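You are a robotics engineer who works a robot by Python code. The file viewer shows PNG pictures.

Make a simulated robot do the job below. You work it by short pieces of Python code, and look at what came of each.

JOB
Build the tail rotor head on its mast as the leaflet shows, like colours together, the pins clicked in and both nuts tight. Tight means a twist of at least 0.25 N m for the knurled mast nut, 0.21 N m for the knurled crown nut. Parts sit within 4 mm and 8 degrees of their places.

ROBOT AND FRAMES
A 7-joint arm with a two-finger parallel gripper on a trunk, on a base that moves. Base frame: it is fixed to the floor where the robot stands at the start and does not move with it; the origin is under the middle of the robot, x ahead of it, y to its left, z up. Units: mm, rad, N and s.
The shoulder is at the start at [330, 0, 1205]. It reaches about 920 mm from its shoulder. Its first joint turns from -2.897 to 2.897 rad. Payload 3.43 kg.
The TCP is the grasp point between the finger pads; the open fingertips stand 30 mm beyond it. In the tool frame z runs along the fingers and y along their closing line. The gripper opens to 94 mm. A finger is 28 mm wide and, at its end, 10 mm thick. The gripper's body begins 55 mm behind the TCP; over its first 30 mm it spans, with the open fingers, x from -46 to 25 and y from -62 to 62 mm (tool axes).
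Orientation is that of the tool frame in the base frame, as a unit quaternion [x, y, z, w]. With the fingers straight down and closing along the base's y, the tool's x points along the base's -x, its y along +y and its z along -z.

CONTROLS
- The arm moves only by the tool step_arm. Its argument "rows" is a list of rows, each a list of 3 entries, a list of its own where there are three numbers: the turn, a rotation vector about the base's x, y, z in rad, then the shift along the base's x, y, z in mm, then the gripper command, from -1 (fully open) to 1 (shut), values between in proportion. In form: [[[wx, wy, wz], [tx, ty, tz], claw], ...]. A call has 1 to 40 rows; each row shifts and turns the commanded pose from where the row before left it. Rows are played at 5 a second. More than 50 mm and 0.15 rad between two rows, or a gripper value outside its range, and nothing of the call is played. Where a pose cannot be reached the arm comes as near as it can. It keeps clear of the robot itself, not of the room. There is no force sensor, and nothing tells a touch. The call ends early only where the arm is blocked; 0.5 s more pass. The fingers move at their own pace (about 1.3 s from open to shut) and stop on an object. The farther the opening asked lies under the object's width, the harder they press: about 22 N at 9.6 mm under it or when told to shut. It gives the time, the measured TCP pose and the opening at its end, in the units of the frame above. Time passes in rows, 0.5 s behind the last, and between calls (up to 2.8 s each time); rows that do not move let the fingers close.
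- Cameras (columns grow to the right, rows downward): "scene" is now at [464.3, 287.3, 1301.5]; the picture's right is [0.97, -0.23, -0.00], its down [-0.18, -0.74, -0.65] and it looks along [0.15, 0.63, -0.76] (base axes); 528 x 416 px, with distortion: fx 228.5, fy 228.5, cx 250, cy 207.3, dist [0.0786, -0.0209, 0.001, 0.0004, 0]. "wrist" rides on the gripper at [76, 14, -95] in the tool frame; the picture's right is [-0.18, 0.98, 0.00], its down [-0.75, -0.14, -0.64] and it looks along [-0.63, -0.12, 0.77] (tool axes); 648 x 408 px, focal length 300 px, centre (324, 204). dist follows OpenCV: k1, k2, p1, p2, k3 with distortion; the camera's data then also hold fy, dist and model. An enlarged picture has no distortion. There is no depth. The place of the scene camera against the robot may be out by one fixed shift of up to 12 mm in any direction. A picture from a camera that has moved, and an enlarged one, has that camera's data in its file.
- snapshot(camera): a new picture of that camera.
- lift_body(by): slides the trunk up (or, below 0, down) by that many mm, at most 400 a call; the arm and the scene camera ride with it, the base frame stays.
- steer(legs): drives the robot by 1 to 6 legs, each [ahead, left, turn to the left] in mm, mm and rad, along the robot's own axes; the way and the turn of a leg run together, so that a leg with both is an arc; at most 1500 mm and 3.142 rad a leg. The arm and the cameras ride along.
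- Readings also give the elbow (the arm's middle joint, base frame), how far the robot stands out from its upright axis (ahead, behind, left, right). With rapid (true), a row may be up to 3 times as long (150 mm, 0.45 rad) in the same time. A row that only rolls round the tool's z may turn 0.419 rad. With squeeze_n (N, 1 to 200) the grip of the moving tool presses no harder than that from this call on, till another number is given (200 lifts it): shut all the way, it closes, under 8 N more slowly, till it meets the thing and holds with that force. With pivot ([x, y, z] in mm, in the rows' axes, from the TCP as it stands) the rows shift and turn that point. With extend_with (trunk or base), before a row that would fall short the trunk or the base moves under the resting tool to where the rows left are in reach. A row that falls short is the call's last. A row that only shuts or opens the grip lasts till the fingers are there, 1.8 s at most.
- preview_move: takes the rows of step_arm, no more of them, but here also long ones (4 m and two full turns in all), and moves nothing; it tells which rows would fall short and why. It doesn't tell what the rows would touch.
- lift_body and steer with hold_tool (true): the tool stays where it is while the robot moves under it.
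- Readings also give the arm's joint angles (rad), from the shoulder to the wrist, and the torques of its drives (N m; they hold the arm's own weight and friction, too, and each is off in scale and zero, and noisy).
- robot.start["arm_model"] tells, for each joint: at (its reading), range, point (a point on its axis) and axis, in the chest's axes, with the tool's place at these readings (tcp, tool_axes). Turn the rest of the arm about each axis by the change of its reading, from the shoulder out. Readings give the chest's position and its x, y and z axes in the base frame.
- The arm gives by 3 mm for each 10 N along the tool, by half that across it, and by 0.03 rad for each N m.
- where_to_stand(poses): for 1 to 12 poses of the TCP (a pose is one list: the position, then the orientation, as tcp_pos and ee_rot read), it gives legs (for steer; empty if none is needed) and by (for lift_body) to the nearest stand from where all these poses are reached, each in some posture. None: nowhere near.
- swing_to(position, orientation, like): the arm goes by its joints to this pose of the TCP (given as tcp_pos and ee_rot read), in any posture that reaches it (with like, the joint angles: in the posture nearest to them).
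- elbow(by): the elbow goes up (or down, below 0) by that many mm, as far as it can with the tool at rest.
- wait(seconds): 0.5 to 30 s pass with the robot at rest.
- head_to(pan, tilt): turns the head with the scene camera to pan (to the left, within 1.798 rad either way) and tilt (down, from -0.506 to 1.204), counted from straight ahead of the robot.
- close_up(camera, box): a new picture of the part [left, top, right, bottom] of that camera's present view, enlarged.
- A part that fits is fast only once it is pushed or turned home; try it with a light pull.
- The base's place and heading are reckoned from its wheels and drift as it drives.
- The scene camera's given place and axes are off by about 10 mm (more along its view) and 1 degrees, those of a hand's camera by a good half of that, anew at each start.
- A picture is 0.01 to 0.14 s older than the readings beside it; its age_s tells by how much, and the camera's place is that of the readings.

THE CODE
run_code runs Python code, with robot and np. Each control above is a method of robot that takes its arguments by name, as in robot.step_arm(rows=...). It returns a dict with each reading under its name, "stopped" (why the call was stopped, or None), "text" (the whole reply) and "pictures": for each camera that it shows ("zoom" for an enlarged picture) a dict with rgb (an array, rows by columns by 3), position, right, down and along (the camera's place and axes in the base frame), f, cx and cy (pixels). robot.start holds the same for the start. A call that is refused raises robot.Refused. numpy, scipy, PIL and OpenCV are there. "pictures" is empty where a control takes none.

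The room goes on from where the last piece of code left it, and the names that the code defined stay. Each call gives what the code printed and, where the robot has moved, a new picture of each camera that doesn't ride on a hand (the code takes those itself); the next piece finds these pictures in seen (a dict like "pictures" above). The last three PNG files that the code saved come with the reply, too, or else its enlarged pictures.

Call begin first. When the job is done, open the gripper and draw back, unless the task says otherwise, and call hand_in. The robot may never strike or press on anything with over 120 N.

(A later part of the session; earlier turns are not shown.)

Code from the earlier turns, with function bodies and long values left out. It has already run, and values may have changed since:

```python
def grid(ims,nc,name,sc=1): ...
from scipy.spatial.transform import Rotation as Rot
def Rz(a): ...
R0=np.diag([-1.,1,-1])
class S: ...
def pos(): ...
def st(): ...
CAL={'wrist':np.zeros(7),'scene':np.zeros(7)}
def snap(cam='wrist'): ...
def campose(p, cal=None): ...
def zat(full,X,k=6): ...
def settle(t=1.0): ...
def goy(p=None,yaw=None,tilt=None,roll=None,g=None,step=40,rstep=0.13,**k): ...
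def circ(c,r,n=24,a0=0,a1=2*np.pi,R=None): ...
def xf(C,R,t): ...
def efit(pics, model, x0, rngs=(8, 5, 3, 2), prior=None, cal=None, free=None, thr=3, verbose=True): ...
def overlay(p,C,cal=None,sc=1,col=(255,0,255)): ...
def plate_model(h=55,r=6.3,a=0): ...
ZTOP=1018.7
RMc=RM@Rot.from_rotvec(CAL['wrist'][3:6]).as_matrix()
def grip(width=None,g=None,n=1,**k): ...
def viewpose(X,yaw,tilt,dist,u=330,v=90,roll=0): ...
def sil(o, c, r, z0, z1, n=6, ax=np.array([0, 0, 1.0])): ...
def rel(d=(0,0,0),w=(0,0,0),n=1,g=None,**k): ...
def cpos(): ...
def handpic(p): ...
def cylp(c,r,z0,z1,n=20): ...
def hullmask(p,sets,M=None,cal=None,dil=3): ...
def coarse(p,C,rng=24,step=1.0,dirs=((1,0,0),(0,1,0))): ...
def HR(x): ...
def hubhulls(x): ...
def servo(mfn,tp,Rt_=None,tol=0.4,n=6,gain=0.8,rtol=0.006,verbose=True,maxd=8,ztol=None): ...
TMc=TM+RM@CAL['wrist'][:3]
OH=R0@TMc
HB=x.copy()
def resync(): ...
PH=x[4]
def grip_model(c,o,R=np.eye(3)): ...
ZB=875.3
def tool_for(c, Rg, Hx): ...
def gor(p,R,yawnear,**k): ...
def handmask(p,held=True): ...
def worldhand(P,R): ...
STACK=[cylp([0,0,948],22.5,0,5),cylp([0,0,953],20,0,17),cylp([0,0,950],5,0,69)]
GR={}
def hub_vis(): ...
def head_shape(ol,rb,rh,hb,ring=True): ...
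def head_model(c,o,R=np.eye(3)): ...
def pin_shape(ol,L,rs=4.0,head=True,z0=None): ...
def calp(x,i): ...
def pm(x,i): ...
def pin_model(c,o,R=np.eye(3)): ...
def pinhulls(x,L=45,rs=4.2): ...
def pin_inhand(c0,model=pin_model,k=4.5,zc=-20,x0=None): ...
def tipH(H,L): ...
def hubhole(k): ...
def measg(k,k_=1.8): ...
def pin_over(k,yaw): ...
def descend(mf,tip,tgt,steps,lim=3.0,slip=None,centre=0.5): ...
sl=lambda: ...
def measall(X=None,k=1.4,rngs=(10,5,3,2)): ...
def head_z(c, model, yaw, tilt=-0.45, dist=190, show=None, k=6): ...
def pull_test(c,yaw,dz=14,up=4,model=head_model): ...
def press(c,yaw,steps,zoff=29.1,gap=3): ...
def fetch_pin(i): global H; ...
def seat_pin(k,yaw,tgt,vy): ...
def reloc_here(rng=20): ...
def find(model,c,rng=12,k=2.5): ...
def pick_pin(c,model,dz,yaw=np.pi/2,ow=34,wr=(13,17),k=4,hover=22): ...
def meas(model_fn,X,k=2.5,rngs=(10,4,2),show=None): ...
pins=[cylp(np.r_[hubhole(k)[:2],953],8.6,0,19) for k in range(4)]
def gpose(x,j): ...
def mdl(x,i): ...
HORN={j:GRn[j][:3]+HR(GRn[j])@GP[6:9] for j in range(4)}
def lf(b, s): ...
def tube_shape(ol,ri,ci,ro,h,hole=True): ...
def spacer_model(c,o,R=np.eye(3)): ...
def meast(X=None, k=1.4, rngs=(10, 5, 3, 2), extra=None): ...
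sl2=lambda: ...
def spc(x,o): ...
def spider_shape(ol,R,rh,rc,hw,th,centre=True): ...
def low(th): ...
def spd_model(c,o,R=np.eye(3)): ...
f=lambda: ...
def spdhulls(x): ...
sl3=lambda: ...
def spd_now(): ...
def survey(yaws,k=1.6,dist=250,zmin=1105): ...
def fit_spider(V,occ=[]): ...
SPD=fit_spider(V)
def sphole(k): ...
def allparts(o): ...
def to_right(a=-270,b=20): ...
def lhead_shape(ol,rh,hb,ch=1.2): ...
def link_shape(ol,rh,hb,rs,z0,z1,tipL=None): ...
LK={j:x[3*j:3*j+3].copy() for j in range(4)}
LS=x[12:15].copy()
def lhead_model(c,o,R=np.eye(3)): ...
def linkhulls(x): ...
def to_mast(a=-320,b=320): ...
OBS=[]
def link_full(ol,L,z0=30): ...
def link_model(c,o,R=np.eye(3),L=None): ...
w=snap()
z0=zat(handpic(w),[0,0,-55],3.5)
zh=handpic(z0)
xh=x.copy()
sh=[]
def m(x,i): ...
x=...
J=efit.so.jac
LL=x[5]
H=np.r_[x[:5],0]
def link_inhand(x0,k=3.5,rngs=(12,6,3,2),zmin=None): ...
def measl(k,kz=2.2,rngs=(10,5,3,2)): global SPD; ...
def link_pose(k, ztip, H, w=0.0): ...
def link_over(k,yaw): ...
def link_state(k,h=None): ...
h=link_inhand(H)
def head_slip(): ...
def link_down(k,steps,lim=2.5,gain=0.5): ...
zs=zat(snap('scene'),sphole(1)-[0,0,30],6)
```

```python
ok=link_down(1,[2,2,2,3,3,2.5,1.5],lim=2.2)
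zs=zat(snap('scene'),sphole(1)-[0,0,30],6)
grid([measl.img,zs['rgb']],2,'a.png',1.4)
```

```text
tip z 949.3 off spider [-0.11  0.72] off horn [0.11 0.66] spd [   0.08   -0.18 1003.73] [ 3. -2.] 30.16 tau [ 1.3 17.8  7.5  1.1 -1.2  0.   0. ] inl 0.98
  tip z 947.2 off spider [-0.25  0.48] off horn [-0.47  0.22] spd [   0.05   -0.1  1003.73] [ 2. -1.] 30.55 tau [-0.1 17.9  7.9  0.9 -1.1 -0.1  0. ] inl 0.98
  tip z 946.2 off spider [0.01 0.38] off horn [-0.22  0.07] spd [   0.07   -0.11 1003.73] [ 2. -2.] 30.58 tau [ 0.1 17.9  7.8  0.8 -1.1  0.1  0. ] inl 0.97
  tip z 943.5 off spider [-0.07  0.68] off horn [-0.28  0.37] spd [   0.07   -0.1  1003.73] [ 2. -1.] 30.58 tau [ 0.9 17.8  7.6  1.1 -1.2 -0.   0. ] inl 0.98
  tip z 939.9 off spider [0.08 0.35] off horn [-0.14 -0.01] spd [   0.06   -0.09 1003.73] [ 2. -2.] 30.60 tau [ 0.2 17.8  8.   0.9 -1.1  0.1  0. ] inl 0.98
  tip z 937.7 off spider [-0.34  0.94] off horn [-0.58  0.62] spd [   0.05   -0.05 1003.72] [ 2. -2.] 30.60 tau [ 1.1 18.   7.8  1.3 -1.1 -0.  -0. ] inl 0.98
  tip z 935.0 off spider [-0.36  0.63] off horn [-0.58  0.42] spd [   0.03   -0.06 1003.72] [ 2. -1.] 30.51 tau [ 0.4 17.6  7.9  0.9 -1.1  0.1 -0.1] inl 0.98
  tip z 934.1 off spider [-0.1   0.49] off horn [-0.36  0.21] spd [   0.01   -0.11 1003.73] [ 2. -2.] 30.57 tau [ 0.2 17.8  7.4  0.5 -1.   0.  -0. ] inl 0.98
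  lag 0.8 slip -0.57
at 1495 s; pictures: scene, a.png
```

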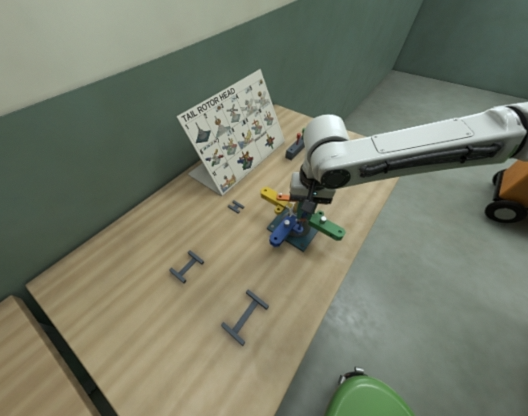

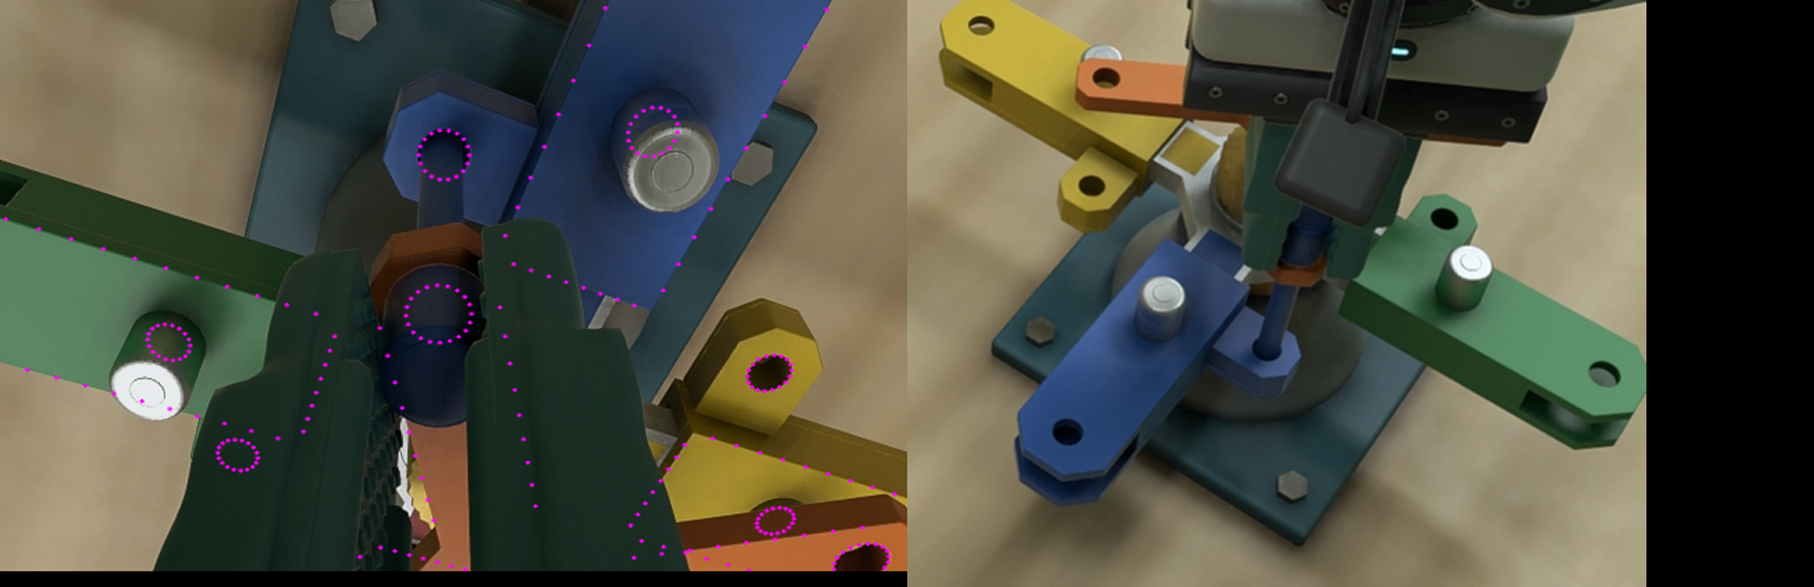

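```python
def link_release(k,vy):
    grip(24);grip(36);S.held=[];rel([0,0,60],n=4);resync()
    c=sphole(k)+[0,0,18.3];S.links+=[cylp(sphole(k),8.6,0,19),cylp(sphole(k),4.6,-62,0)];S.extra=pins+spdhulls(SPD)+S.links
    p,R=viewpose(c-[0,0,30],vy,-0.5,215,330,120);goy(np.r_[p[:2],max(p[2],1085)],vy,-0.5,0,g=1-2*80/94.2);goy(p);settle(0.7);print(pos().round())
    P,R=measl(k);z=handmask(zat(measl.w,c-[0,0,35],3.2));o=campose(z,measl.c)[0]
    x=efit([z],lambda x,i:xf(link_shape(o-x,*LS,36,70),np.eye(3),x),c,rngs=(10,5,3,2),cal=lambda x,i:measl.c,prior=lambda x:(x-c)/[.4,.4,3]*0.5,thr=0.8,verbose=False)
    print('head top',x.round(2),'over spider %.2f'%(x[2]-sphole(k)[2]),'spd',SPD.round(4));link_release.img=overlay(z,xf(link_shape(o-x,*LS,36,70),np.eye(3),x),measl.c)
    goy(cpos()*[1,1,0]+[0,0,1110])
link_release(1,-0.6)
grid([link_release.img,measl.w['rgb']],2,'a.png',1.4)
```

```text
STOPPED None | ['out of reach, approached as far as the arm can: row 5 (row 5: joint 3, 4 at its end (1 is at the shoulder); short by 3.0 mm and 0.017 rad)']
STOPPED None | ['out of reach, approached as far as the arm can: row 1 (row 1: joint 3, 4 at its end (1 is at the shoulder); short by 32.0 mm and 0.0 rad)']
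[ -68.   78. 1088.]
head top [ -31.97   54.77 1021.16] over spider 17.36 spd [  -0.0077   -0.197  1003.7565    0.0002    0.0009    0.5342]
STOPPED None | ['out of reach, approached as far as the arm can: row 1 (row 1: joint 3, 4 at its end (1 is at the shoulder); short by 19.0 mm and 0.0 rad)']
at 1502 s; pictures: scene, a.png
```

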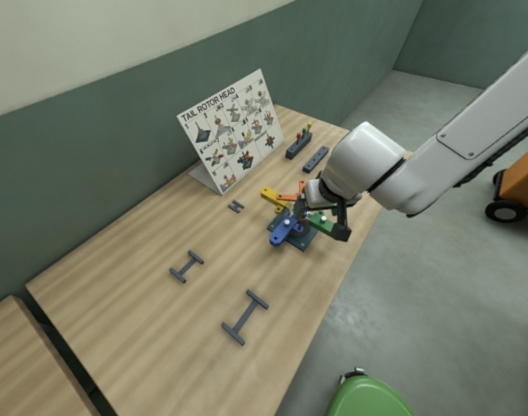

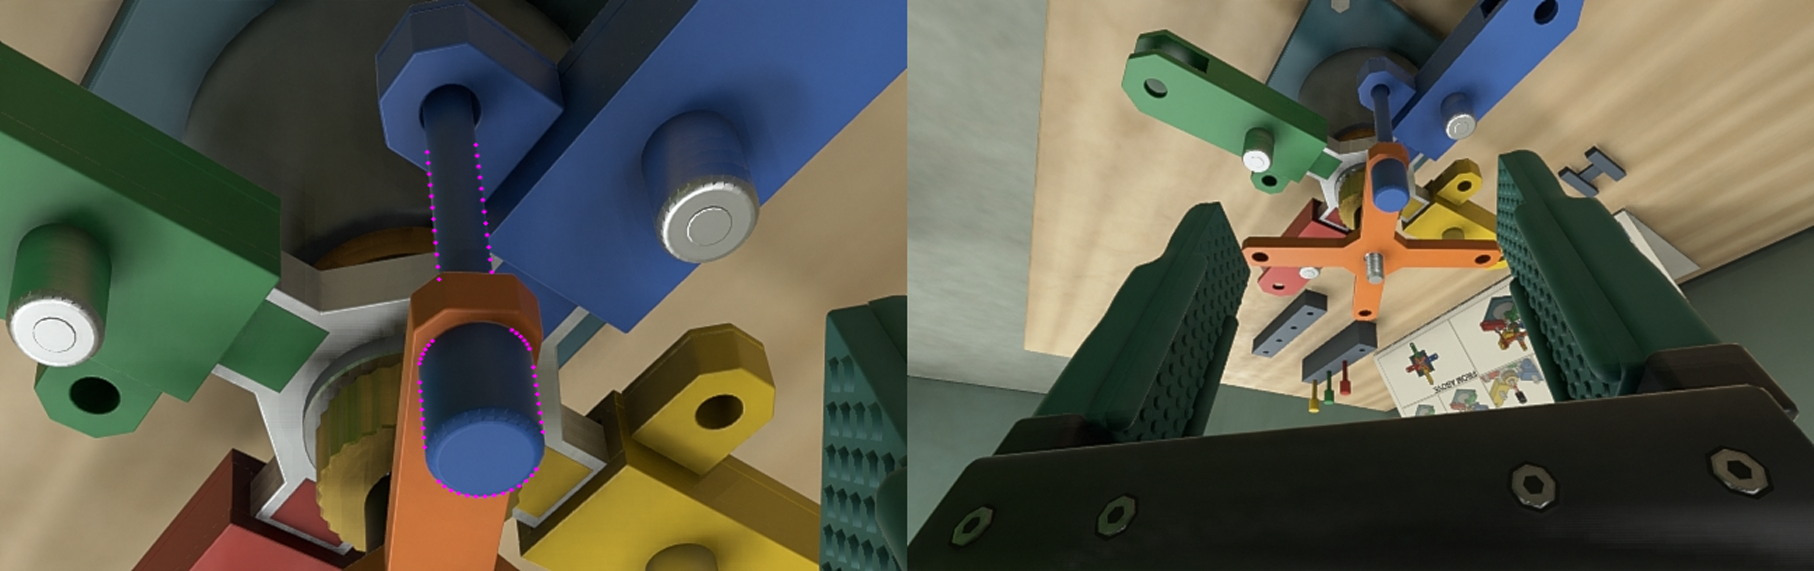

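```python
print(goy([0,20,1135],-0.3,0,0));resync();st()
def fetch_link(k):
    global H
    to_right();goy(LK[k]+[0,0,130],np.pi/2,0,0)
    pick_pin(LK[k],lhead_model,15,yaw=np.pi/2,ow=36,wr=(13,17),k=3.5,hover=24)
    z0=-(servo.P[2]-LK[k][2])
    rel([0,0,12],n=4);rel([0,0,48],n=6);goy(cpos()*[1,1,0]+[0,0,1080]);goy([120,-330,1165],0.9);settle(0.6)
    H=link_inhand([0,0,z0+0.3,0.004,0]);print('z0 %.2f'%z0,'in hand',H.round(4),'tip',tipH(H,LL).round(2),np.median(np.abs(efit.r)).round(2),len(efit.r));S.held=linkhulls(H);fetch_link.img=link_inhand.img
fetch_link(3)
grid([pick_pin.a,fetch_link.img],2,'a.png',1.4)
```

```text
STOPPED None | ["out of reach, approached as far as the arm can: row 3 (row 3: the arm would meet the robot's body; short by 5.0 mm and 0.035 rad)"]
False
pos [ -41.3    54.82 1108.8 ] err [ 0.27 -0.36  0.14] [ 0.0007 -0.0009 -0.0004] w 80.4 q [ 1.5   2.11 -2.47  2.46  0.9  -0.62  1.74] elbow [-268.  -16. 1574.] chest [-316.  317. 1411.]
chest [-270.   26. 1410.] tcp [ 145. -294. 1138.]
found at [ 199.8 -332.5  950.1] inl 0.95
 servo [-0.53  0.11  0.29] [-8.2 -0.4 -0.9] read [-1.1 -0.8 -0.3] cmd [0. 0. 0.] n 66 in 0.95
 servo [-0.79 -0.19 -0.33] [ 5.  -2.9 -1.9] read [-0.2 -0.6 -0.5] cmd [0.4 0.  0. ] n 66 in 0.95
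 servo [-0.1   0.62  0.03] [ 4.  -2.1 -2.8] read [ 0.  -0.4 -0.2] cmd [ 1.1 -0.   0. ] n 66 in 0.97
 servo [ 0.37 -0.06 -0.57] [ 4.  -1.3 -2.3] read [ 1.1 -0.4 -0.9] cmd [ 1.1 -0.5  0. ] n 66 in 0.95
 servo [ 0.05 -0.19 -0.94] [ 4.4 -2.2 -1.2] read [ 0.4 -0.9 -0.8] cmd [ 1.1 -0.5 -1. ] n 66 in 0.95
w 14.7
z0 -15.94 in hand [ -0.3675   0.0681 -15.2081  -0.003   -0.0053   0.    ] tip [   0.1    -0.2  -103.85] 0.11 71
at 1528 s; pictures: scene, a.png
```

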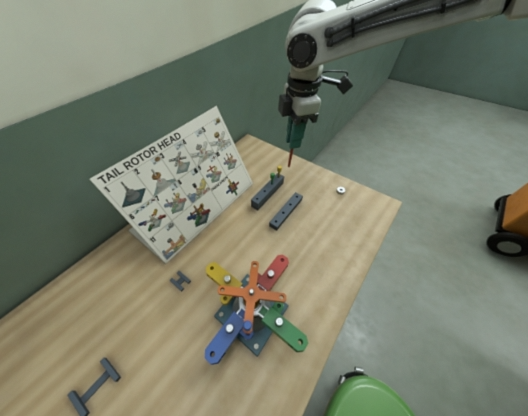

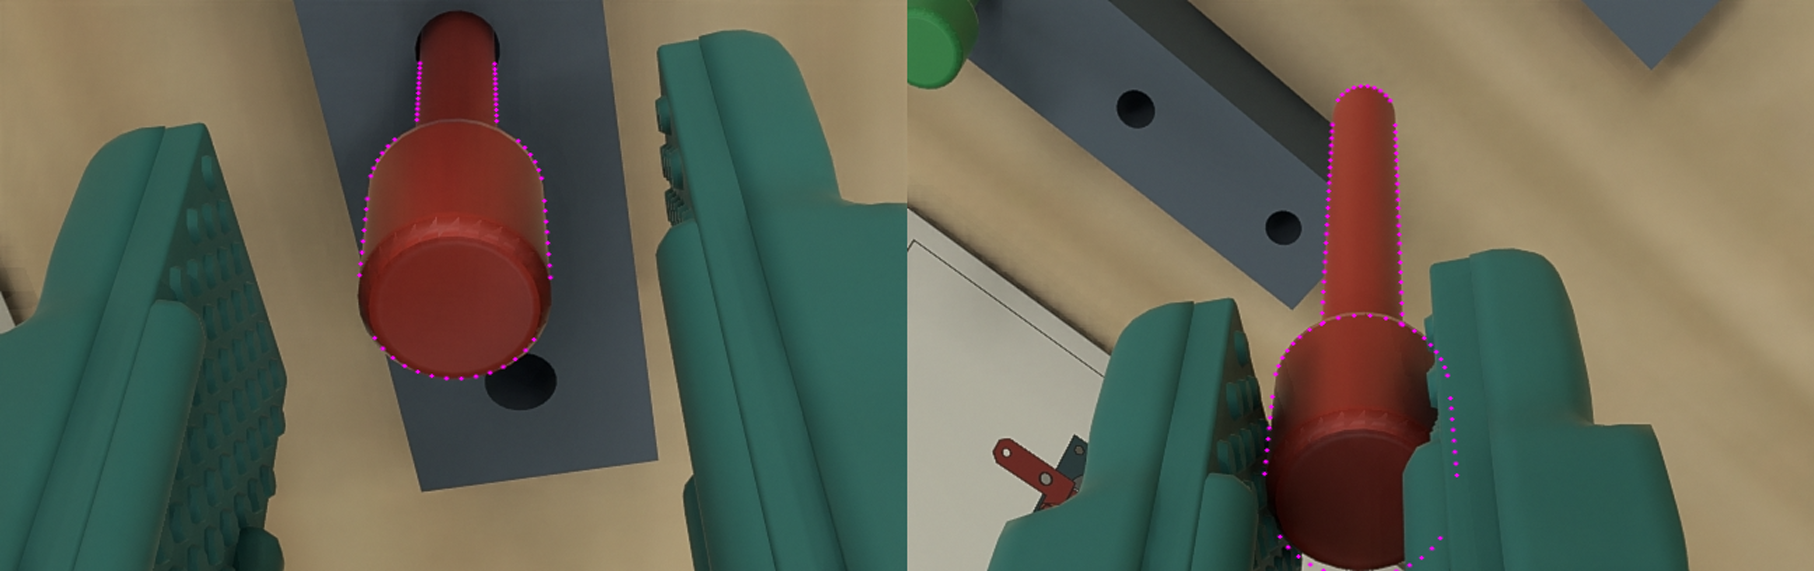

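```python
to_mast(-325,330);st()
assert goy([20,-40,1160],2.09)
link_over(3,2.09)
zs=zat(snap('scene'),sphole(3),6)
grid([measl.img,zs['rgb']],2,'a.png',1.4)
```

```text
chest [-320.  322. 1411.] tcp [   9.   18. 1164.]
fit n 312 / 596 med 0.33 inl 0.75
reloc [ 1.915 -1.769 -0.008]
 inl 0.75
pos [ -13.32   11.21 1150.1 ] err [-0.52 -0.94  0.4 ] [0.001  0.0021 0.0014] w 14.7 q [ 1.65  1.86 -1.95  2.22  1.59 -1.1   0.19] elbow [-319.  -42. 1505.] chest [-324.  321. 1411.]
 servo [ 1.18 -0.67 -0.26] [5.1 6.7 3.1] read [2.5 0.4 0.5] cmd [ 1.3 -0.4 -0. ] n 408 in 0.98
 servo [-0.52  0.09 -0.74] [-3.2  1.1  3.3] read [-1.4  0.6 -1. ] cmd [ 0.4  0.1 -0. ] n 401 in 0.98
 servo [-0.41 -0.78 -0.23] [-1.6  0.6  3.2] read [-0.  -0.5  0.9] cmd [0.2 0.  0.7] n 386 in 0.98
 servo [ 0.06  0.12 -0.23] [-1.9  0.4  3. ] read [-0.2  1.6  1.8] cmd [0.5 0.6 0.7] n 384 in 0.98
  tip z 1006.7 off spider [0.02 0.13] off horn [0.64 0.04] spd [   0.13   -0.45 1003.69] [1. 1.] 30.52 tau [ 0.2 23.1  8.6 -1.6 -1.  -0.   0. ] inl 0.97
at 1544 s; pictures: scene, a.png
```

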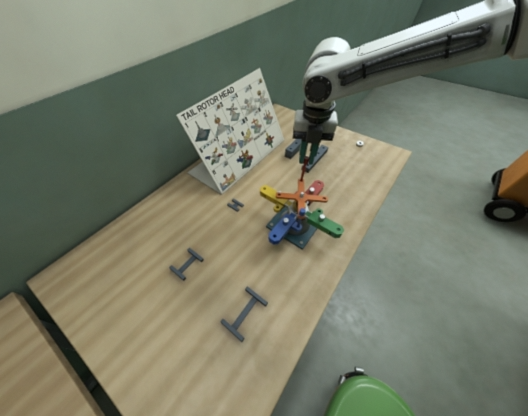

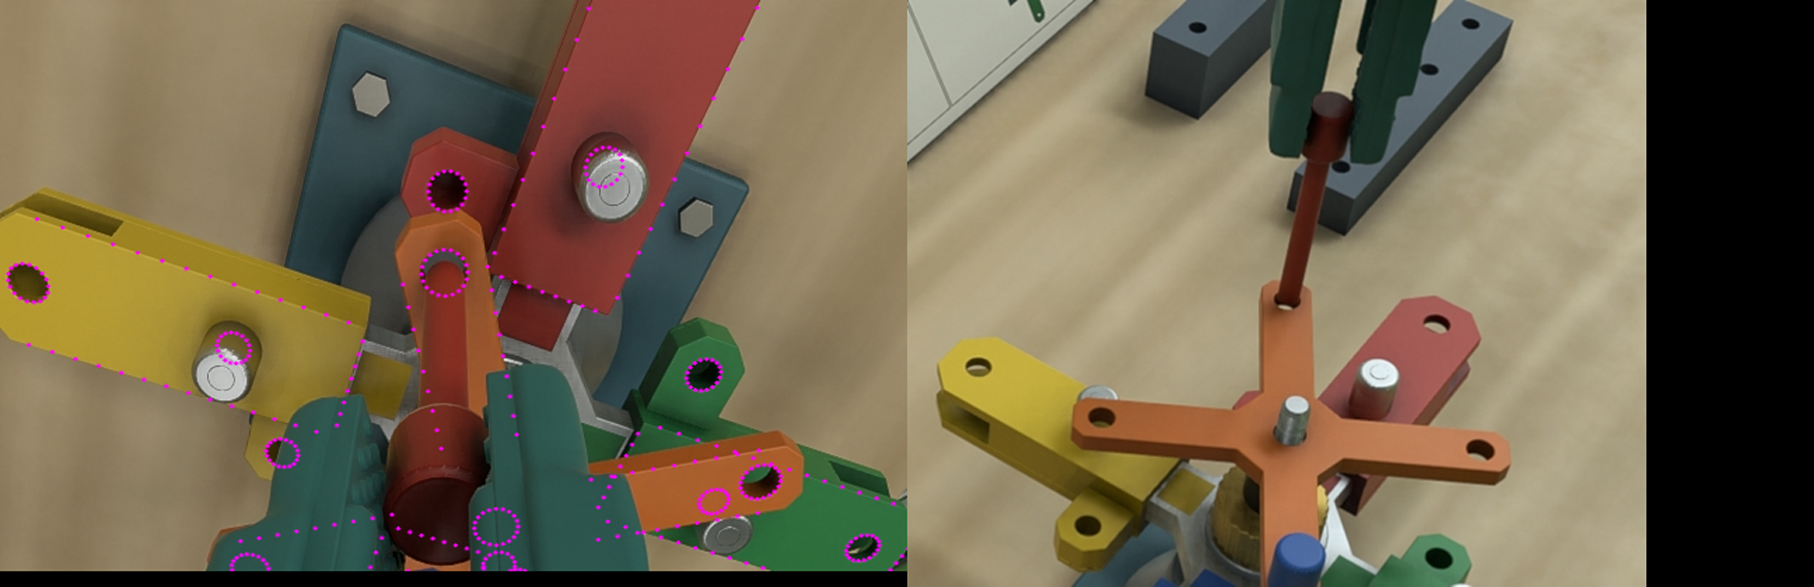

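```python
def link_insert(k):
    if not link_down(k,[2.5,2.5,3,5,8,10,10,10,6]): return False
    t,ea,eb=link_state(k)
    if np.abs(eb[:2]).max()>1.2: print('off');return False
    r=t[2]-933.6-12
    return link_down(k,[2,2,2,3,3,r-1.2,1.2] if r>1.8 else [2,2,2,3,r+1.8,1.2],lim=2.2)
ok=link_insert(3);print(ok)
zs=zat(snap('scene'),sphole(3)-[0,0,30],6)
grid([measl.img,zs['rgb']],2,'a.png',1.4)
```

```text
tip z 1006.7 off spider [-0.03  0.13] off horn [0.61 0.04] spd [   0.15   -0.46 1003.69] [1. 1.] 30.53 tau [ 0.2 23.1  8.6 -1.6 -1.  -0.   0. ] inl 0.98
  tip z 1004.2 off spider [0.12 0.24] off horn [0.73 0.27] spd [  -0.01   -0.37 1003.68] [ 1. -1.] 30.59 tau [ 0.9 23.   8.6 -1.2 -0.9  0.   0. ] inl 0.98
  tip z 1001.9 off spider [-0.14 -0.38] off horn [ 0.22 -0.32] spd [  -0.02   -0.24 1003.7 ] [ 1. -0.] 30.42 tau [ 0.9 22.3  9.1 -1.8 -1.1  0.1 -0. ] inl 0.97
  tip z 998.7 off spider [0.37 0.29] off horn [0.72 0.57] spd [  -0.09   -0.09 1003.71] [0. 1.] 30.47 tau [ 0.2 22.6  8.3 -1.8 -1.2 -0.   0.1] inl 0.98
  tip z 993.8 off spider [0.13 0.35] off horn [0.55 0.8 ] spd [  -0.14    0.06 1003.73] [-0.  2.] 30.60 tau [ 1.1 22.5  8.4 -1.5 -1.1  0.1  0. ] inl 0.98
  tip z 984.9 off spider [0.14 0.33] off horn [0.54 0.88] spd [  -0.13    0.05 1003.73] [-0.  2.] 30.57 tau [-0.  23.4  8.8 -1.3 -1.1  0.1  0. ] inl 0.99
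  tip z 975.3 off spider [ 0.93 -0.7 ] off horn [1.75 0.13] spd [  -0.12    0.11 1003.73] [-0.  2.] 31.01 tau [ 0.2 23.1  8.4 -1.9 -1.1  0.1  0.1] inl 0.98
  tip z 965.5 off spider [-0.3  -0.51] off horn [-0.18 -0.27] spd [  -0.09    0.02 1003.72] [-0.  3.] 30.21 tau [ 0.6 22.8  8.4 -1.4 -1.1  0.   0. ] inl 0.98
  tip z 956.2 off spider [-0.22 -0.25] off horn [-0.09 -0.05] spd [  -0.06    0.05 1003.73] [-1.  3.] 30.18 tau [ 1.3 22.8  8.4 -1.6 -1.1  0.1  0. ] inl 0.98
  tip z 949.5 off spider [-0.06 -0.59] off horn [-0.03 -0.4 ] spd [  -0.09   -0.09 1003.71] [-1.  2.] 30.11 tau [ 0.3 23.1  8.7 -1.4 -1.1  0.1  0. ] inl 0.96
  lag -0.2 slip -0.62
  tip z 949.5 off spider [-0.07 -0.62] off horn [-0.04 -0.41] spd [  -0.08   -0.09 1003.71] [-1.  2.] 30.11 tau [ 0.3 23.1  8.7 -1.4 -1.1  0.1  0. ] inl 0.96
  tip z 949.5 off spider [-0.07 -0.61] off horn [-0.04 -0.41] spd [  -0.08   -0.1  1003.71] [-1.  2.] 30.11 tau [ 0.3 23.1  8.7 -1.4 -1.1  0.1  0. ] inl 0.96
  tip z 946.9 off spider [0.4  0.48] off horn [-0.21  0.24] spd [  -0.04   -0.03 1003.71] [-1.  1.] 29.46 tau [ 0.4 23.8  8.6 -1.2 -1.  -0.  -0.1] inl 0.97
  tip z 945.5 off spider [0.69 0.05] off horn [ 0.06 -0.21] spd [  -0.05   -0.07 1003.71] [-0.  2.] 29.44 tau [ 0.1 22.8  8.4 -1.5 -1.1  0.  -0. ] inl 0.97
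  tip z 943.8 off spider [ 0.91 -0.05] off horn [ 0.31 -0.29] spd [  -0.05   -0.05 1003.71] [-0.  2.] 29.48 tau [ 0.  23.1  8.3 -1.5 -1.1  0.1  0. ] inl 0.97
  tip z 940.1 off spider [ 0.74 -0.41] off horn [ 0.52 -0.34] spd [   0.      0.08 1003.74] [-2.  4.] 29.79 tau [ 0.  23.2  8.7 -1.5 -0.9  0.  -0. ] inl 0.98
  tip z 937.4 off spider [ 0.15 -0.11] off horn [-0.3  -0.25] spd [  -0.02   -0.01 1003.73] [-1.  3.] 29.61 tau [-0.1 22.9  8.8 -1.6 -1.1 -0.1 -0. ] inl 0.96
  tip z 935.3 off spider [0.23 0.33] off horn [-0.19  0.11] spd [   0.     -0.01 1003.72] [-1.  3.] 29.55 tau [ 1.1 22.9  8.6 -1.2 -1.  -0.  -0. ] inl 0.98
  tip z 934.4 off spider [0.39 0.09] off horn [-0.1  -0.28] spd [  -0.01   -0.16 1003.72] [-0.  4.] 29.48 tau [-0.2 22.2  8.  -1.7 -0.8 -0.1 -0. ] inl 0.94
  lag 0.8 slip -0.54
True
at 1557 s; pictures: scene, a.png
```

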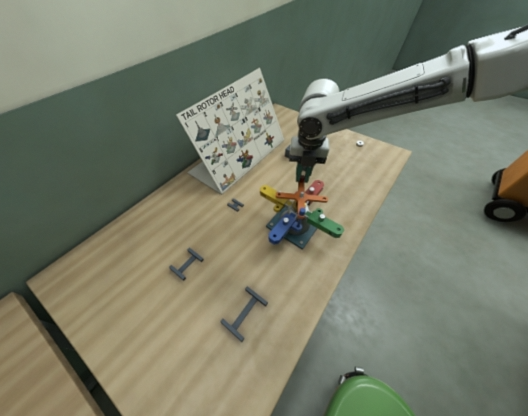

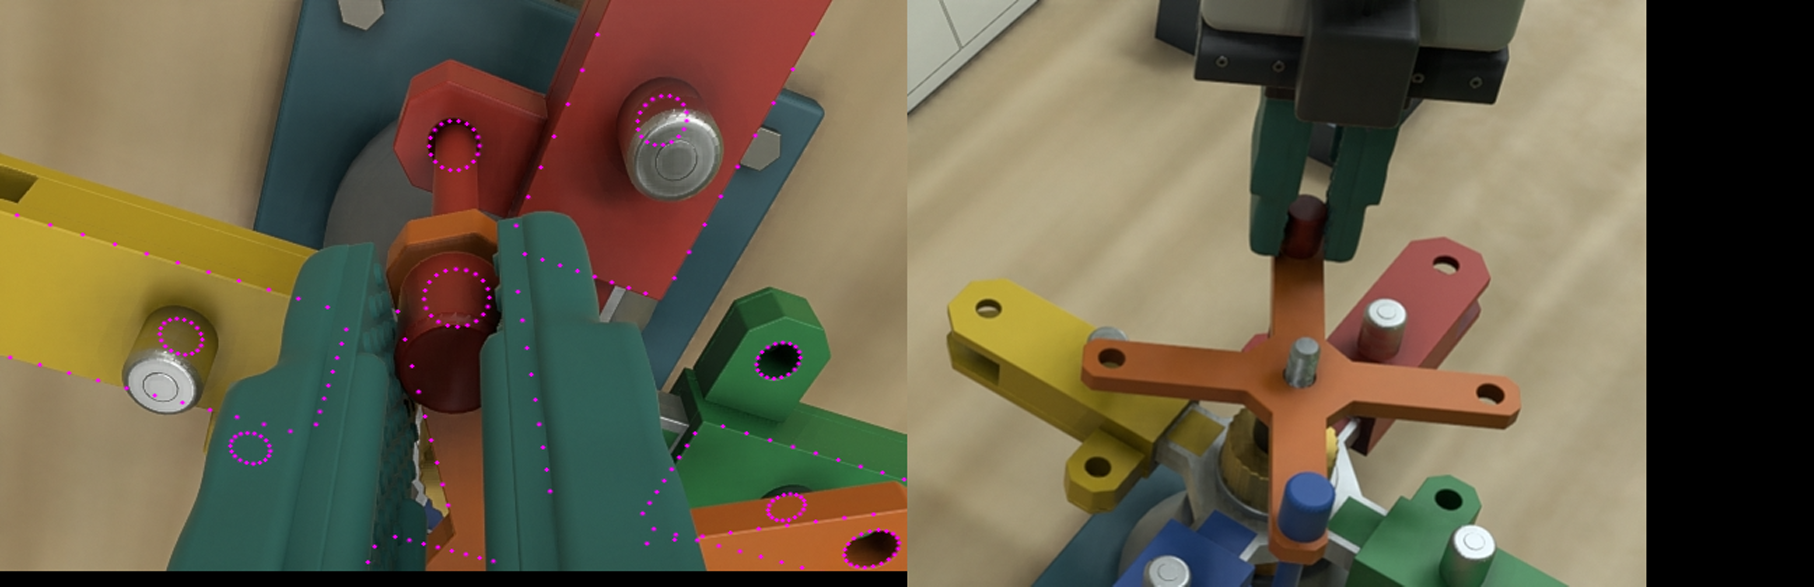

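```python
def link_release(k):
    grip(24);grip(36);S.held=[];assert rel([0,0,60],n=4);resync()
    c=sphole(k)+[0,0,18.3];S.links+=[cylp(sphole(k),8.6,0,19),cylp(sphole(k),4.6,-62,0)];S.extra=pins+spdhulls(SPD)+S.links
    settle(0.5);P,R=measl(k);z=handmask(zat(measl.w,c-[0,0,30],3.5));o=campose(z,measl.c)[0]
    x=efit([z],lambda x,i:xf(lhead_shape(o-x,*LS[:2]),np.eye(3),x),c,rngs=(10,5,3,2),cal=lambda x,i:measl.c,prior=lambda x:(x-c)/[.2,.2,3]*0.5,thr=0.8,verbose=False)
    print('head top',x.round(2),'over spider %.2f'%(x[2]-sphole(k)[2]),'spd',SPD.round(4));link_release.img=overlay(z,xf(lhead_shape(o-x,*LS[:2]),np.eye(3),x),measl.c)
link_release(3)
fetch_link(2)
grid([link_release.img,fetch_link.img],2,'a.png',1.4)
```

```text
head top [  31.29  -56.16 1023.85] over spider 20.08 spd [  -0.407     0.2946 1003.7526    0.0005   -0.0014    0.519 ]
chest [-269.   24. 1418.] tcp [ 155. -298. 1141.]
found at [ 199.  -376.9  950.2] inl 0.91
 servo [ 0.77 -1.99 -0.94] [-2.6  5.8  2.3] read [-0.2 -1.  -0.4] cmd [-0.  0.  0.] n 66 in 0.91
 servo [ 0.37 -0.26 -1.11] [-2.9  4.1  0.7] read [-0.5  0.8 -1.1] cmd [-0.6  1.6  0. ] n 66 in 0.95
 servo [ 0.76 -0.86 -2.06] [-2.3  5.6  0.7] read [-0.4 -0.3 -1.5] cmd [-0.6  1.6 -1. ] n 66 in 0.95
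 servo [ 0.17  0.62 -0.7 ] [-1.8  6.3  1.1] read [-1.1  1.1 -0.6] cmd [-1.2  2.3  0.6] n 66 in 0.97
 servo [-0.18  0.49  0.79] [ 3.9 -0.6  0.6] read [-1.8  0.9  0.8] cmd [-1.2  1.8  1.2] n 66 in 0.92
 servo [ 0.23 -0.05  0.11] [ 1.6 -1.9  0.2] read [-0.9  1.2 -0. ] cmd [-1.2  1.4  0.6] n 66 in 0.95
w 14.9
z0 -14.89 in hand [ -0.0742   0.0959 -14.1488  -0.0031  -0.0056   0.    ] tip [   0.42   -0.18 -102.79] 0.19 70
at 1591 s; pictures: scene, a.png
```

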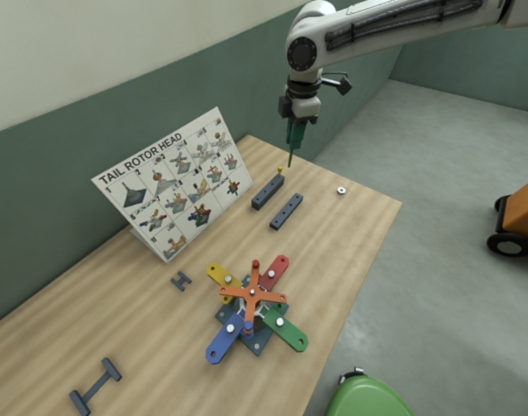

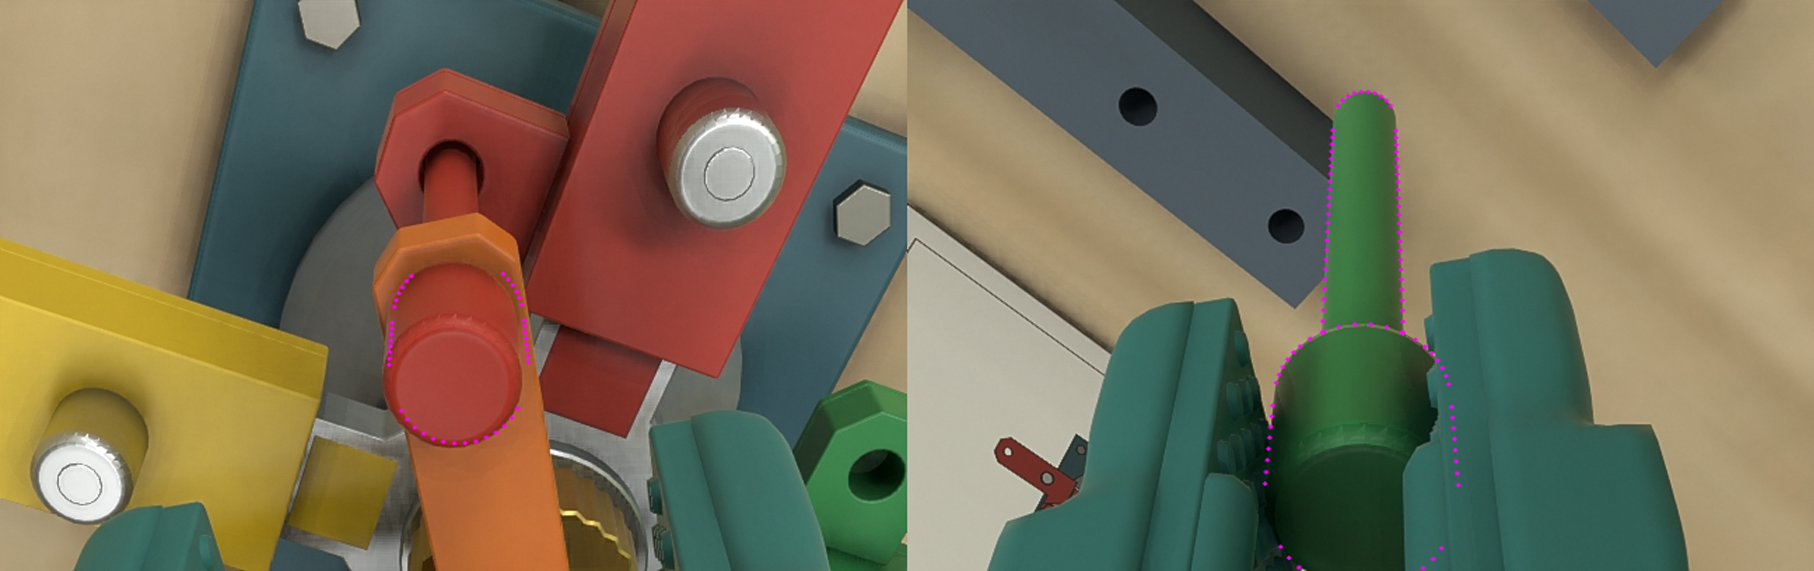

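```python
to_mast(-325,330)
assert goy([-40,-30,1160],0.52)
link_over(2,0.52);im0=measl.img
t,ea,eb=link_state(2)
if np.abs(ea[:2]).max()<1.0: ok=link_insert(2);print(ok)
zs=zat(snap('scene'),sphole(2)-[0,0,30],6)
grid([im0,measl.img,zs['rgb']],3,'a.png',1)
```

```text
chest [-325.  322. 1417.] tcp [   4.   18. 1166.]
fit n 301 / 596 med 0.42 inl 0.73
reloc [-0.505 -4.399 -0.004]
 inl 0.73
 servo [0.51 1.19 0.4 ] [-6.9 -2.1  0.3] read [0.3 1.1 1.2] cmd [-0.9 -0.  -0. ] n 300 in 0.98
 servo [-0.26  0.69 -0.17] [-6.4 -1.2  0.4] read [-0.9  0.3 -0.3] cmd [-1.3 -1.  -0. ] n 315 in 0.99
 servo [-0.12 -0.12 -0.29] [ 5.9 -3.1  0.5] read [-1.  -0.6  0.5] cmd [-1.3 -1.5 -0. ] n 304 in 0.98
 servo [-0.37  0.4  -0.2 ] [ 3.6 -3.9  0.4] read [-0.6  1.8  0.5] cmd [-1.3 -1.1  0.3] n 281 in 0.98
  tip z 1006.7 off spider [-0.02 -0.81] off horn [-0.78 -0.77] spd [  -0.4     0.26 1003.69] [-2. -1.] 29.61 tau [ 0.6 20.7  8.1 -1.  -1.  -0.1  0. ] inl 0.98
  tip z 1006.7 off spider [ 0.02 -0.8 ] off horn [-0.76 -0.78] spd [  -0.41    0.22 1003.69] [-2. -1.] 29.59 tau [ 0.6 20.7  8.1 -1.  -1.  -0.1  0. ] inl 0.98
  tip z 1006.7 off spider [-0.03 -0.81] off horn [-0.78 -0.78] spd [  -0.4     0.26 1003.69] [-2. -1.] 29.62 tau [ 0.6 20.7  8.1 -1.  -1.  -0.1  0. ] inl 0.97
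  tip z 1004.2 off spider [-0.18 -0.39] off horn [-1.03 -0.39] spd [  -0.49    0.17 1003.68] [-2. -1.] 29.52 tau [ 0.9 20.1  8.1 -0.8 -1.1  0.   0.1] inl 0.97
  tip z 1002.7 off spider [ 0.36 -0.15] off horn [-0.49 -0.14] spd [  -0.4     0.16 1003.69] [-2. -1.] 29.51 tau [ 0.9 20.   8.1 -1.4 -1.1  0.1 -0.1] inl 0.98
  tip z 999.2 off spider [-0.41  0.45] off horn [-1.11  0.35] spd [  -0.35    0.06 1003.69] [-1. -2.] 29.53 tau [ 0.  20.4  8.  -1.1 -1.   0.  -0. ] inl 0.98
  tip z 994.1 off spider [-1.02 -0.1 ] off horn [-1.72 -0.15] spd [  -0.32    0.07 1003.69] [-1. -1.] 29.57 tau [ 0.9 20.4  8.1 -1.  -1.1 -0.1 -0.1] inl 0.97
  tip z 985.6 off spider [ 0.2 -0.3] off horn [-0.48 -0.39] spd [  -0.28    0.08 1003.69] [-2. -1.] 29.56 tau [ 0.7 20.4  8.1 -1.  -1.1  0.  -0. ] inl 0.98
  tip z 975.3 off spider [-0.82 -0.15] off horn [-1.54 -0.18] spd [  -0.3     0.07 1003.68] [-0. -2.] 29.48 tau [ 0.7 20.6  8.1 -1.  -0.9  0.  -0.1] inl 0.98
  tip z 966.8 off spider [0.3  0.14] off horn [-0.02 -0.12] spd [  -0.05    0.04 1003.7 ] [ 0. -1.] 29.68 tau [-0.3 19.9  7.8 -1.  -1.1  0.   0.1] inl 0.98
  tip z 955.7 off spider [0.27 0.33] off horn [ 0.15 -0.06] spd [   0.03    0.02 1003.7 ] [ 0. -0.] 29.85 tau [-0.1 20.7  8.  -0.6 -1.1  0.   0. ] inl 1.00
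  tip z 949.9 off spider [0.18 0.29] off horn [ 0.25 -0.26] spd [   0.05    0.08 1003.71] [0. 0.] 30.10 tau [ 0.1 20.8  7.9 -0.6 -1.1  0.   0. ] inl 0.99
  lag 0.2 slip -0.11
  tip z 949.9 off spider [0.16 0.3 ] off horn [ 0.24 -0.25] spd [   0.05    0.11 1003.71] [0. 0.] 30.13 tau [ 0.1 20.8  7.9 -0.6 -1.1  0.   0. ] inl 0.99
  tip z 949.9 off spider [0.17 0.3 ] off horn [ 0.24 -0.26] spd [   0.05    0.09 1003.71] [0. 0.] 30.12 tau [ 0.1 20.8  7.9 -0.6 -1.1  0.   0. ] inl 0.99
  tip z 948.2 off spider [ 0.46 -0.15] off horn [ 0.   -0.18] spd [   0.03   -0.08 1003.7 ] [-0. -1.] 29.35 tau [ 0.4 20.7  7.6 -0.6 -1.   0.1  0. ] inl 1.00
  tip z 946.1 off spider [ 0.19 -0.08] off horn [-0.06 -0.25] spd [   0.06    0.03 1003.71] [ 0. -0.] 29.61 tau [ 0.1 20.6  8.  -0.8 -1.1  0.   0.1] inl 0.99
  tip z 944.4 off spider [ 0.2  -0.18] off horn [ 0.04 -0.48] spd [   0.08    0.04 1003.71] [ 0. -0.] 29.76 tau [-0.2 20.6  7.9 -0.9 -1.1 -0.   0. ] inl 0.99
  tip z 941.8 off spider [0.15 0.21] off horn [-0.34  0.04] spd [   0.11   -0.01 1003.71] [ 1. -0.] 29.44 tau [ 0.2 19.7  8.1 -0.5 -0.9  0.5 -0. ] inl 0.99
  tip z 938.2 off spider [0.15 0.25] off horn [-0.31  0.03] spd [   0.1    -0.   1003.71] [ 0. -1.] 29.55 tau [-1.9 19.9  8.6  0.1 -1.1  0.7  0.1] inl 0.98
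  tip z 935.4 off spider [0.27 0.07] off horn [ 0.03 -0.87] spd [  -0.05   -0.06 1003.7 ] [-0. -1.] 30.21 tau [-1.9 19.4  8.8 -0.1 -0.8  0.9 -0. ] inl 0.97
  tip z 933.9 off spider [0.02 0.35] off horn [-0.31  0.37] spd [   0.1     0.02 1003.71] [1. 0.] 29.38 tau [ 0.3 20.   8.  -0.2 -0.8  0.4  0. ] inl 0.99
  lag 0.3 slip -0.13
True
at 1617 s; pictures: scene, a.png
```

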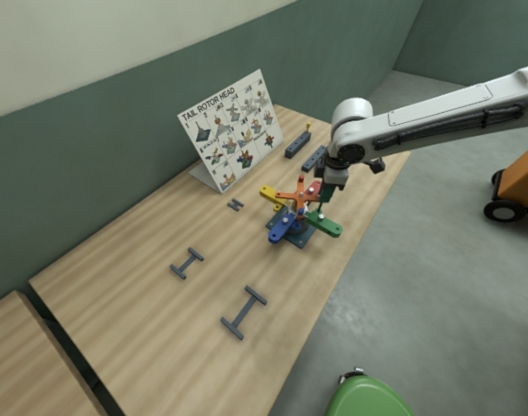

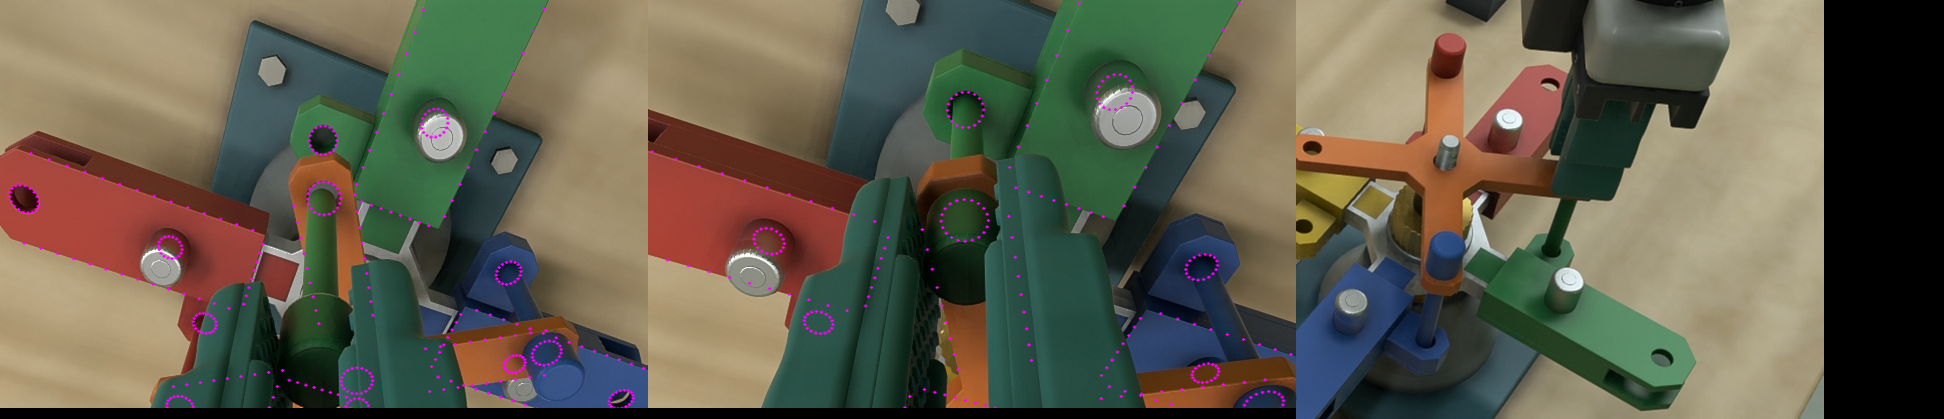

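```python
link_release(2)
fetch_link(0)
grid([link_release.img,fetch_link.img],2,'a.png',1.4)
```

```text
head top [ -55.68  -31.6  1022.68] over spider 18.97 spd [  -0.0069    0.1353 1003.7242   -0.0004   -0.0005    0.5139]
chest [-271.   29. 1415.] tcp [ 149. -297. 1140.]
found at [ 199.4 -426.7  950.4] inl 0.8
 servo [-1.2  -1.78  1.74] [-0.4 -0.7  4. ] read [-1.1 -2.3  1.6] cmd [-0. -0.  0.] n 66 in 0.92
 servo [-0.96  0.06 -0.17] [-1.4 -0.9  3. ] read [-0.5 -0.7  0.1] cmd [ 1.   1.4 -1.4] n 66 in 0.92
 servo [-1.28  0.05 -0.7 ] [ 0.5 -2.9  1.7] read [-1.   0.5 -0.5] cmd [ 1.7  1.4 -1.4] n 66 in 0.92
 servo [-0.36  1.02 -1.48] [ 0.6 -2.1  3.1] read [-0.   0.5 -1.7] cmd [ 2.8  1.4 -1.4] n 66 in 0.92
 servo [-0.17  0.51 -2.73] [-1.  -1.4  2.1] read [-1.  -0.8 -3.5] cmd [ 2.8  1.4 -2.4] n 66 in 0.97
 servo [ 0.24 -0.2  -0.37] [ 0.1 -1.6  2.9] read [ 0.6 -1.1 -2.7] cmd [ 2.8  1.  -0.2] n 66 in 0.95
w 14.7
z0 -15.37 in hand [ -0.2612   0.1101 -14.5295  -0.0047  -0.008    0.    ] tip [   0.45   -0.31 -103.17] 0.13 70
at 1645 s; pictures: scene, a.png
```

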